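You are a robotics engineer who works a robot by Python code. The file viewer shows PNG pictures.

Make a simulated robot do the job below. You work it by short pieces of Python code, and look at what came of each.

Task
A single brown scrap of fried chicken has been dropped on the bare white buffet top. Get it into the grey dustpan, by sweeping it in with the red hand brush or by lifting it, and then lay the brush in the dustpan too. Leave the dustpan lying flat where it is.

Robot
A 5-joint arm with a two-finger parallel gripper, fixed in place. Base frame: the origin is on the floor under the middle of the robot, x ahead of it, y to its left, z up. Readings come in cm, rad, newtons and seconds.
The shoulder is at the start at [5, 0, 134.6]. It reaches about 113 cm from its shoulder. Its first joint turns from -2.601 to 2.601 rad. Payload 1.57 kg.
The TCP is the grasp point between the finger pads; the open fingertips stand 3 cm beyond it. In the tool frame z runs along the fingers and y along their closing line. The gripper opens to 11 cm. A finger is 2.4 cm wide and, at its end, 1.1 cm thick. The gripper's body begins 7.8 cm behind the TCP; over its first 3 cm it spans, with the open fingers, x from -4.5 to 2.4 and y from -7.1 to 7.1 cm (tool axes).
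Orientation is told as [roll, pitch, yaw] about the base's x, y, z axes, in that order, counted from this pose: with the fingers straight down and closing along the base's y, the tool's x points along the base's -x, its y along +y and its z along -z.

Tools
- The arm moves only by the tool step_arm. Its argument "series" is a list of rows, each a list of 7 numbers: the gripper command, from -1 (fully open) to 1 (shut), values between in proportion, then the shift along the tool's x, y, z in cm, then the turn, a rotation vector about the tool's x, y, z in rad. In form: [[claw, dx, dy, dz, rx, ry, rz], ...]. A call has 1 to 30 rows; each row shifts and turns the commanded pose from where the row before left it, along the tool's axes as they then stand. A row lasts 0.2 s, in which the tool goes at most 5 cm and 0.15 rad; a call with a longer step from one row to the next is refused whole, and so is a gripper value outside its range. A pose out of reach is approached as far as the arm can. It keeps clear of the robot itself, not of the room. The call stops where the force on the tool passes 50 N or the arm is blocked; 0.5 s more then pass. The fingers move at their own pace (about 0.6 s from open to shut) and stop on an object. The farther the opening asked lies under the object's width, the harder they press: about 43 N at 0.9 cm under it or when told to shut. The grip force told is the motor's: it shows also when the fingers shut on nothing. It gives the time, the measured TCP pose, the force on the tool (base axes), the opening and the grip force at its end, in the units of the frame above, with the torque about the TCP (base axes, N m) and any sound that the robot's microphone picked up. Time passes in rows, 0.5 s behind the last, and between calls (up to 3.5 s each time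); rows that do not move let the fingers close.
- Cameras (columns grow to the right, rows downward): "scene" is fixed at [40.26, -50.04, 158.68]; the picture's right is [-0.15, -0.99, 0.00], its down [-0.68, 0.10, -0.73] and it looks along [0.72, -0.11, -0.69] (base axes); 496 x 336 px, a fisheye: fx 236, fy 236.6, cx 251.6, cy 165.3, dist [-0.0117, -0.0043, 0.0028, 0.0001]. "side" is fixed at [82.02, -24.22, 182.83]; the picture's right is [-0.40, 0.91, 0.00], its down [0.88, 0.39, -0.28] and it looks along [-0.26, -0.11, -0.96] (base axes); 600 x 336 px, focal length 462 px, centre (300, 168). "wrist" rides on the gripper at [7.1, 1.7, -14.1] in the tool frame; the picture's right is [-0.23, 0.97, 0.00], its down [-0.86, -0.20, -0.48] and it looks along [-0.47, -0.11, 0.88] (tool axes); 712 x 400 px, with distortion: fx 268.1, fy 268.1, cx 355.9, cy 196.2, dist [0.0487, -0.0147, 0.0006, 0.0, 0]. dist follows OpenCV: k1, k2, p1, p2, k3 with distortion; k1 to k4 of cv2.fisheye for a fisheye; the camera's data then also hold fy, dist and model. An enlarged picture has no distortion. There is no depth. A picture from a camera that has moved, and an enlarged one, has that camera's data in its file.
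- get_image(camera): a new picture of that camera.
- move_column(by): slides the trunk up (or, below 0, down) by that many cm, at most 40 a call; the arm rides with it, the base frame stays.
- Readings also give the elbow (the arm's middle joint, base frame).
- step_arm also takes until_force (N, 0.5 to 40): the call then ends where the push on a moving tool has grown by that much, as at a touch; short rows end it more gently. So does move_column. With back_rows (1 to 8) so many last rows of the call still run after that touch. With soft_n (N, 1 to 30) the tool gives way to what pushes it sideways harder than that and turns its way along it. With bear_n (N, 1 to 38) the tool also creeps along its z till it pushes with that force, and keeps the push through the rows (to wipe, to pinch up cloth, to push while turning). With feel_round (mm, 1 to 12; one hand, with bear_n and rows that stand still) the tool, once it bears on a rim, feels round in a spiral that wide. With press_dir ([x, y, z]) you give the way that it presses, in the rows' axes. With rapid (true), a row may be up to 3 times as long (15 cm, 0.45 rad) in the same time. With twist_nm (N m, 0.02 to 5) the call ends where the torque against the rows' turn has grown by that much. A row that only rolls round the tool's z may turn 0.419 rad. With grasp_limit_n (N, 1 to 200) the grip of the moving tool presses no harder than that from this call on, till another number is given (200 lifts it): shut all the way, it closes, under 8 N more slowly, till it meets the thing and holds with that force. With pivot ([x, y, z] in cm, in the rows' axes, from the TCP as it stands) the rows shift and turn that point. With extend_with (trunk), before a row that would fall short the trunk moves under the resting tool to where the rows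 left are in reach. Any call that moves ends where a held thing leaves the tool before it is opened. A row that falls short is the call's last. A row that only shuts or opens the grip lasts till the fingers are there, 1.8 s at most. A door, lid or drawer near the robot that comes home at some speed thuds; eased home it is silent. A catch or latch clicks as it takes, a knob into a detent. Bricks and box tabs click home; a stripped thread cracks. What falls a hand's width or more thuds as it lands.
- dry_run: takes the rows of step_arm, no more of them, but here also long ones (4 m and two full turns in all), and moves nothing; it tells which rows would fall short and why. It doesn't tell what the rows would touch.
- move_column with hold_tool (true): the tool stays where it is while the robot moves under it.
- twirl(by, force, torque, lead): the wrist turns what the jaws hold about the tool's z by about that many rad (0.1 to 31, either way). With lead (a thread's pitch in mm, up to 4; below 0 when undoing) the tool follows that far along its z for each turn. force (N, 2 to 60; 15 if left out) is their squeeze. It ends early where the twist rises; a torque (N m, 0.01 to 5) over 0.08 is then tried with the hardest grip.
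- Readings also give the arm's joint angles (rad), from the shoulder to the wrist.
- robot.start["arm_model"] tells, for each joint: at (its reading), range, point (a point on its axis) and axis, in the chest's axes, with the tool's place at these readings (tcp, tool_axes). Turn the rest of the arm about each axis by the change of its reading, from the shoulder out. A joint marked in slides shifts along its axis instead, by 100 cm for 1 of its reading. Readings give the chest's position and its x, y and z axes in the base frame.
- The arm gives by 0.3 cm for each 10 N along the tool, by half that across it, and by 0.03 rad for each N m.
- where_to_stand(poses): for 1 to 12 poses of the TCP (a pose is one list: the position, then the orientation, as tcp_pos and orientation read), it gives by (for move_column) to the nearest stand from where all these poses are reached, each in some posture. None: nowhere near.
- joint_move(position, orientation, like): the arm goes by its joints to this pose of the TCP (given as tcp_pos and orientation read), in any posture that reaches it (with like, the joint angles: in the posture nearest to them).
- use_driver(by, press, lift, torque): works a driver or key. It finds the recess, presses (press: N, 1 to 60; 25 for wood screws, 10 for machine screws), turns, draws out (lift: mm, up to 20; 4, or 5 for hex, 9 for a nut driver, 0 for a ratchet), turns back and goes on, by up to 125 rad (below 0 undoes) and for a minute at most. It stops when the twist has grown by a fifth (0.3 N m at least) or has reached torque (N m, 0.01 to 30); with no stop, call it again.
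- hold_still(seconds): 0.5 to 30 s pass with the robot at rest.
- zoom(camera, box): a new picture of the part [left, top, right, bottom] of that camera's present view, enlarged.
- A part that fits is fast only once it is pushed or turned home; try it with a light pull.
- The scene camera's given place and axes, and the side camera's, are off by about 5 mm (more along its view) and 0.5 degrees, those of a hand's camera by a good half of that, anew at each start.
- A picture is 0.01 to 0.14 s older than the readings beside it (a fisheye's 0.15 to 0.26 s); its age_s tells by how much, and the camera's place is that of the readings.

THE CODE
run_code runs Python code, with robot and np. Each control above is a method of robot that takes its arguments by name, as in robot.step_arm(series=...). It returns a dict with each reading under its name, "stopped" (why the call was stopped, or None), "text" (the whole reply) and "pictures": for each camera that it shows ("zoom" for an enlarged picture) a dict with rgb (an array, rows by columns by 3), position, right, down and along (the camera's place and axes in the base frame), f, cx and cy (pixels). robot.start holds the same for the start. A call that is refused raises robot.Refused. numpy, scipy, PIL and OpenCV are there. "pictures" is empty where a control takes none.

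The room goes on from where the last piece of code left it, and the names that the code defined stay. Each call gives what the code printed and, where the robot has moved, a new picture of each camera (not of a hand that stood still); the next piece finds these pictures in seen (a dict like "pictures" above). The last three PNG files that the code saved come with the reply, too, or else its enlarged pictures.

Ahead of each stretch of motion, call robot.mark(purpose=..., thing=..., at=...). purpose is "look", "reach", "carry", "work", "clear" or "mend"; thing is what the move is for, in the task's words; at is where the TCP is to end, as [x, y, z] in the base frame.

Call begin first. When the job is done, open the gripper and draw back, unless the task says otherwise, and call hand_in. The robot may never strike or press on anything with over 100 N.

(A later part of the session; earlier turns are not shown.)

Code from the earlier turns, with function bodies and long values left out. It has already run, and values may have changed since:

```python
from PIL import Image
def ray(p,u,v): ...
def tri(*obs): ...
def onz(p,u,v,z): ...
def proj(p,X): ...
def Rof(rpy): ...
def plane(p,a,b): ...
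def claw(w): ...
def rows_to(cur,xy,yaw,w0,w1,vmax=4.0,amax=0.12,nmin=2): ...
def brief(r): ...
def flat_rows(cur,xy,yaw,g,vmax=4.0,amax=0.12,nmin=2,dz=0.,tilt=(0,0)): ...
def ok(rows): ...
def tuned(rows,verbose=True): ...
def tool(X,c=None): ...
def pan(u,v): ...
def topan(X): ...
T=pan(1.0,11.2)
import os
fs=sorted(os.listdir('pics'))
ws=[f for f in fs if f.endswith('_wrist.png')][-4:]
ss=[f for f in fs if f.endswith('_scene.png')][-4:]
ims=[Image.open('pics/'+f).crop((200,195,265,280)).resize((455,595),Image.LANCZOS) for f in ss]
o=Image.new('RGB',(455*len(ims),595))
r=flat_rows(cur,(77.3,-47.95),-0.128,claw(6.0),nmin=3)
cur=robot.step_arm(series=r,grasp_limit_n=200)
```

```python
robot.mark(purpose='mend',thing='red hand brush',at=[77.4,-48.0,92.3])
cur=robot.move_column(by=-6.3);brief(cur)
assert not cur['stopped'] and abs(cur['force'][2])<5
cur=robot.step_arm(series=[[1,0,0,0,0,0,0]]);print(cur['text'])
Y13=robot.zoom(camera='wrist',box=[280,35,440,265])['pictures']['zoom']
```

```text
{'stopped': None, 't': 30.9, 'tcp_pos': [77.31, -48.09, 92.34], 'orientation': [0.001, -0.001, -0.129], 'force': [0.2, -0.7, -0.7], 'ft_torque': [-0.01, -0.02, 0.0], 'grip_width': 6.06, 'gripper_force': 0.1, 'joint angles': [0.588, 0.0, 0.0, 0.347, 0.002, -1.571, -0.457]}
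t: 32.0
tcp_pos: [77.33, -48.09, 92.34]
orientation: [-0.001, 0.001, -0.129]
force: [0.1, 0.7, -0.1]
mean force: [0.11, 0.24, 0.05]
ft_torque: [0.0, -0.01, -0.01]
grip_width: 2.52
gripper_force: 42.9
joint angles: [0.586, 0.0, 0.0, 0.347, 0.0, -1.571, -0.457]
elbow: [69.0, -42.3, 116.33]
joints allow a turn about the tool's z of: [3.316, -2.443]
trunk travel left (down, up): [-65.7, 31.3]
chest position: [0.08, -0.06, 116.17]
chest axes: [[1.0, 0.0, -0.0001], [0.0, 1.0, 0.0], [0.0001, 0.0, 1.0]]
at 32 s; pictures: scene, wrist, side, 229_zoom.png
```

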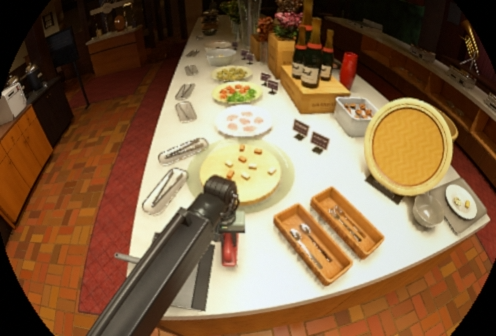

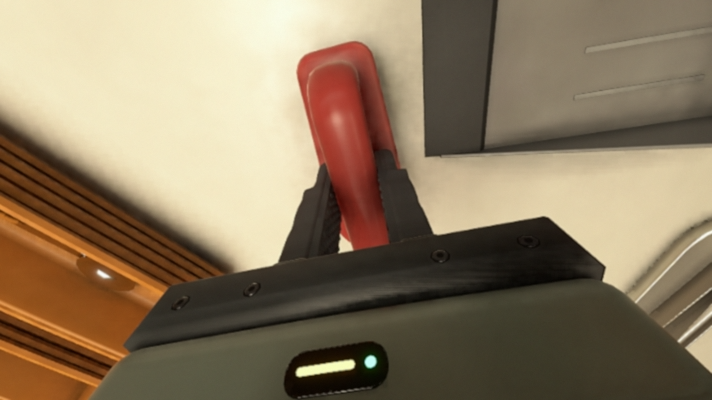

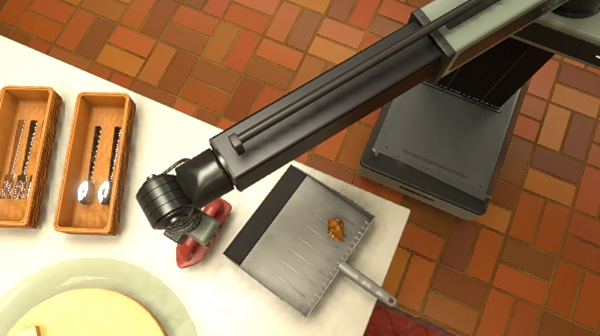

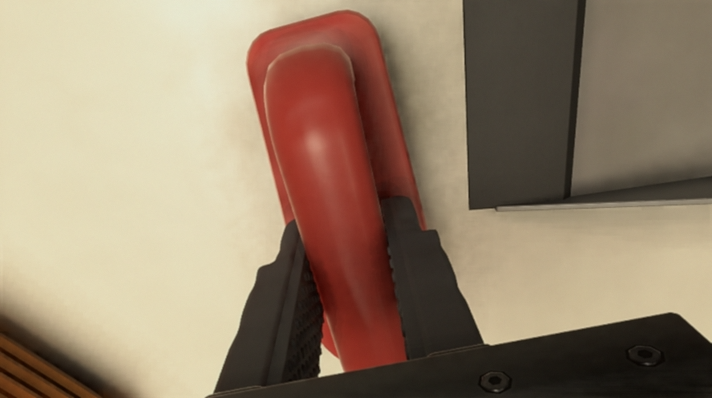

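```python
robot.mark(purpose='carry',thing='red hand brush',at=[float(T[0]),float(T[1]),92.9])
cur=robot.move_column(by=5.3);print(cur['text'])
```

```text
t: 33.3
tcp_pos: [77.39, -48.11, 97.75]
orientation: [0.001, 0.001, -0.129]
force: [-0.2, 0.3, -0.6]
ft_torque: [0.0, 0.0, 0.01]
grip_width: 2.52
gripper_force: 43.2
joint angles: [0.586, 0.0, 0.0, 0.349, 0.002, -1.571, -0.457]
elbow: [69.14, -42.58, 121.55]
trunk travel left (down, up): [-71.0, 26.0]
chest position: [0.08, -0.01, 121.51]
chest axes: [[1.0, 0.0, -0.0002], [0.0, 1.0, 0.0001], [0.0002, -0.0001, 1.0]]
at 33 s; pictures: scene, wrist, side
```

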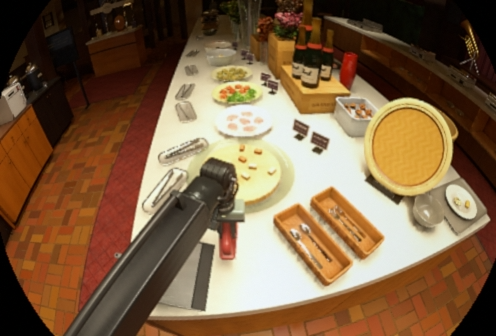

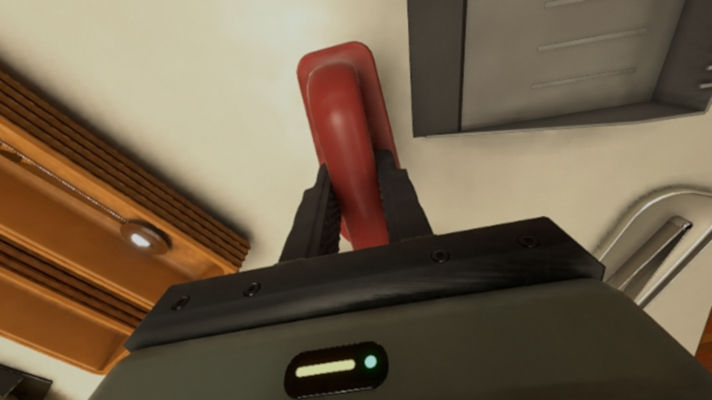

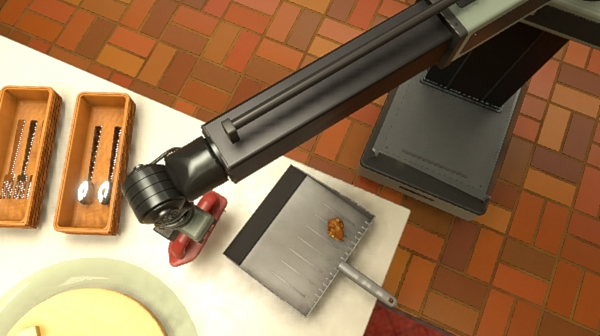

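```python
T=pan(1.1,11.0)
r=tuned(flat_rows(cur,T,-0.11,1.0,vmax=2.8))
assert ok(r)
robot.mark(purpose='carry',thing='red hand brush',at=[float(T[0]),float(T[1]),92.9])
cur=robot.step_arm(series=r);print(cur['text']);print(topan(cur['tcp_pos']))
```

```text
offs [-0.25 -0.2  -0.15 -0.1  -0.05 -0.    0.05  0.1   0.15  0.2   0.25  0.3 ] slopes [-0.25 -0.2  -0.15 -0.1  -0.05 -0.    0.05  0.1   0.15]
t: 35.7
tcp_pos: [71.07, -29.99, 97.75]
orientation: [0.004, -0.006, -0.114]
force: [0.2, 0.9, -2.1]
ft_torque: [-0.02, -0.01, -0.02]
grip_width: 2.52
gripper_force: 42.8
joint angles: [0.428, 0.0, 0.0, 0.206, 0.005, -1.567, -0.314]
elbow: [61.92, -26.03, 121.48]
joints allow a turn about the tool's z of: [3.316, -2.618]
trunk travel left (down, up): [-71.0, 26.0]
chest position: [0.08, -0.0, 121.51]
chest axes: [[1.0, 0.0, -0.0002], [0.0, 1.0, 0.0], [0.0002, 0.0, 1.0]]
[ 0.88 10.87]
at 36 s; pictures: scene, wrist, side
```

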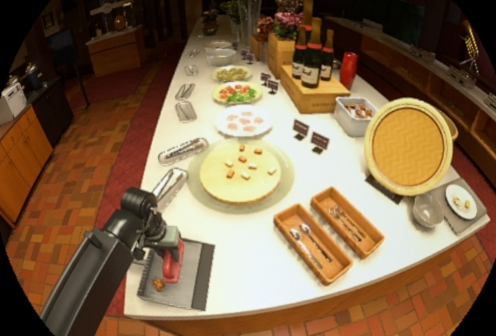

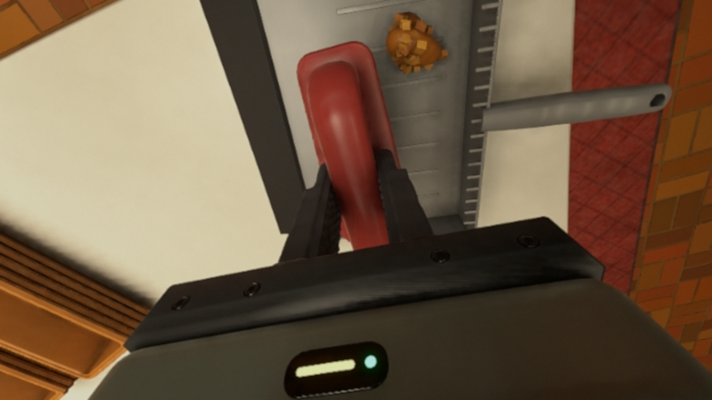

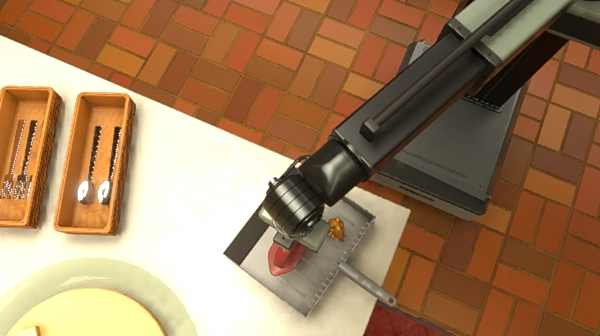

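```python
W8=seen['wrist']
a=topan(onz(W8,373,55,93.8));b=topan(onz(W8,386,43,86.8));c=topan(onz(W8,398,160,93.8))
tip=topan(np.array(cur['tcp_pos'])+Rof(cur['orientation'])@np.array([-9,0,0]))
print('brush rear edge',a,'scrap edge',b,'brush mid edge',c,'tip',tip)
assert b[1]-a[1]>0.8 and tip[0]<11
robot.mark(purpose='carry',thing='red hand brush',at=[71.1,-30.0,92.8])
cur=robot.move_column(by=-5.2,until_force=4);print(cur['text'])
```

```text
brush rear edge [-5.78 12.86] scrap edge [-6.24 14.37] brush mid edge [ 0.96 13.96] tip [ 9.83 11.72]
t: 39.4
tcp_pos: [71.16, -29.97, 92.8]
orientation: [0.006, -0.006, -0.112]
force: [0.3, 0.8, -1.1]
ft_torque: [-0.01, 0.0, -0.01]
grip_width: 2.52
gripper_force: 42.9
joint angles: [0.428, 0.0, 0.0, 0.206, 0.005, -1.567, -0.316]
elbow: [62.06, -26.25, 116.88]
trunk travel left (down, up): [-66.1, 30.9]
chest position: [0.17, 0.03, 116.74]
chest axes: [[1.0, 0.0, -0.0002], [0.0, 1.0, 0.0], [0.0002, 0.0, 1.0]]
stopped: the force on the tool changed by as much as was asked; the commanded pose is now the measured one
at 39 s; pictures: scene, wrist, side
```

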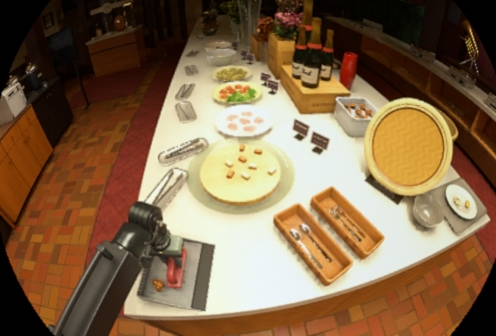

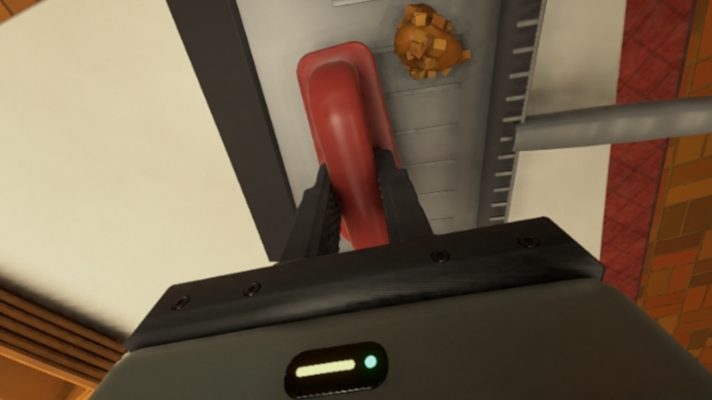

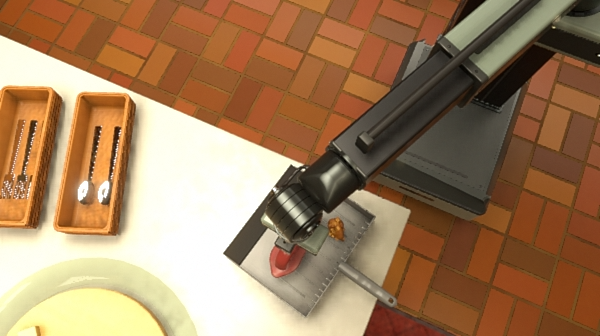

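```python
robot.mark(purpose='clear',thing='red hand brush',at=[71.15,-30.0,110.8])
cur=robot.step_arm(series=[[-1,0,0,0,0,0,0]]);brief(cur)
assert cur['grip_width']>8
cur=robot.move_column(by=18);print(cur['text'])
F1=robot.zoom(camera='side',box=[210,150,420,330])['pictures']['zoom']
F2=robot.zoom(camera='scene',box=[105,220,255,320])['pictures']['zoom']
```

```text
{'stopped': None, 't': 40.8, 'tcp_pos': [71.27, -30.05, 92.86], 'orientation': [0.006, -0.006, -0.112], 'force': [-0.5, -0.4, 0.5], 'ft_torque': [-0.01, 0.02, 0.0], 'grip_width': 11.02, 'gripper_force': 0.1, 'joint angles': [0.428, 0.0, 0.0, 0.206, 0.005, -1.567, -0.316]}
t: 43.3
tcp_pos: [71.21, -29.95, 110.8]
orientation: [0.006, -0.006, -0.112]
force: [-0.3, -0.5, -0.1]
ft_torque: [-0.02, 0.03, 0.01]
grip_width: 11.02
gripper_force: 0.0
joint angles: [0.428, 0.0, 0.0, 0.206, 0.005, -1.567, -0.316]
elbow: [61.91, -26.02, 134.55]
trunk travel left (down, up): [-84.1, 12.9]
chest position: [-0.06, 0.02, 134.54]
chest axes: [[1.0, 0.0, -0.0002], [0.0, 1.0, 0.0], [0.0002, 0.0, 1.0]]
at 43 s; pictures: scene, wrist, side, 280_zoom.png, 281_zoom.png
```

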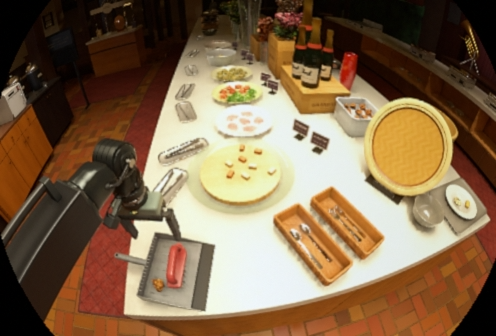

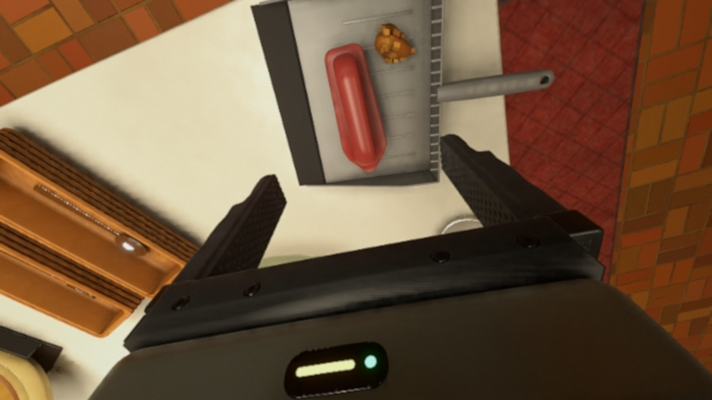

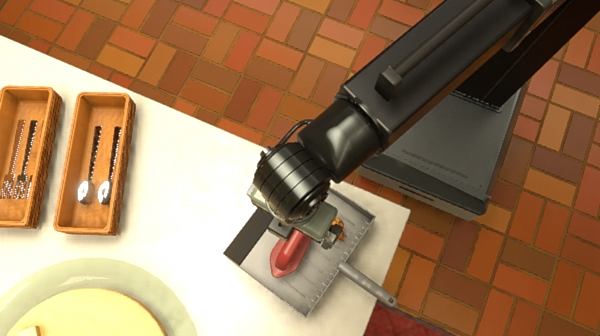

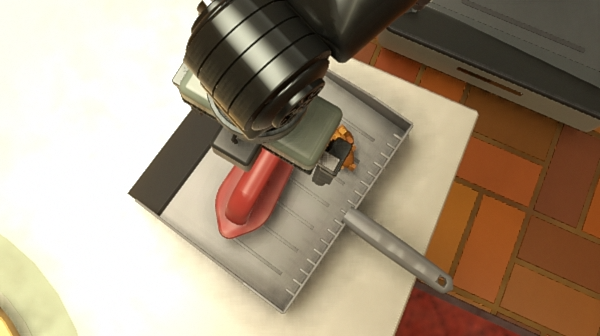

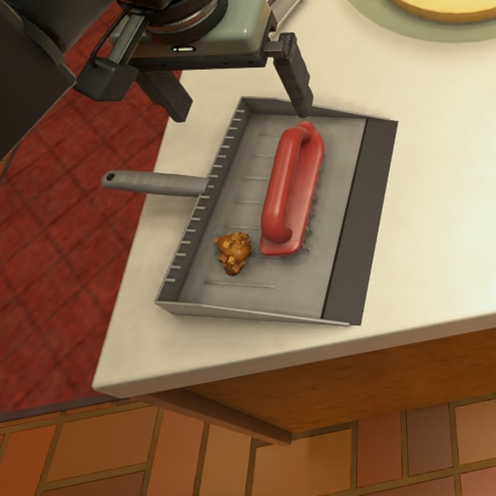

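Request:
hand_in()

```text
Handed in.
```

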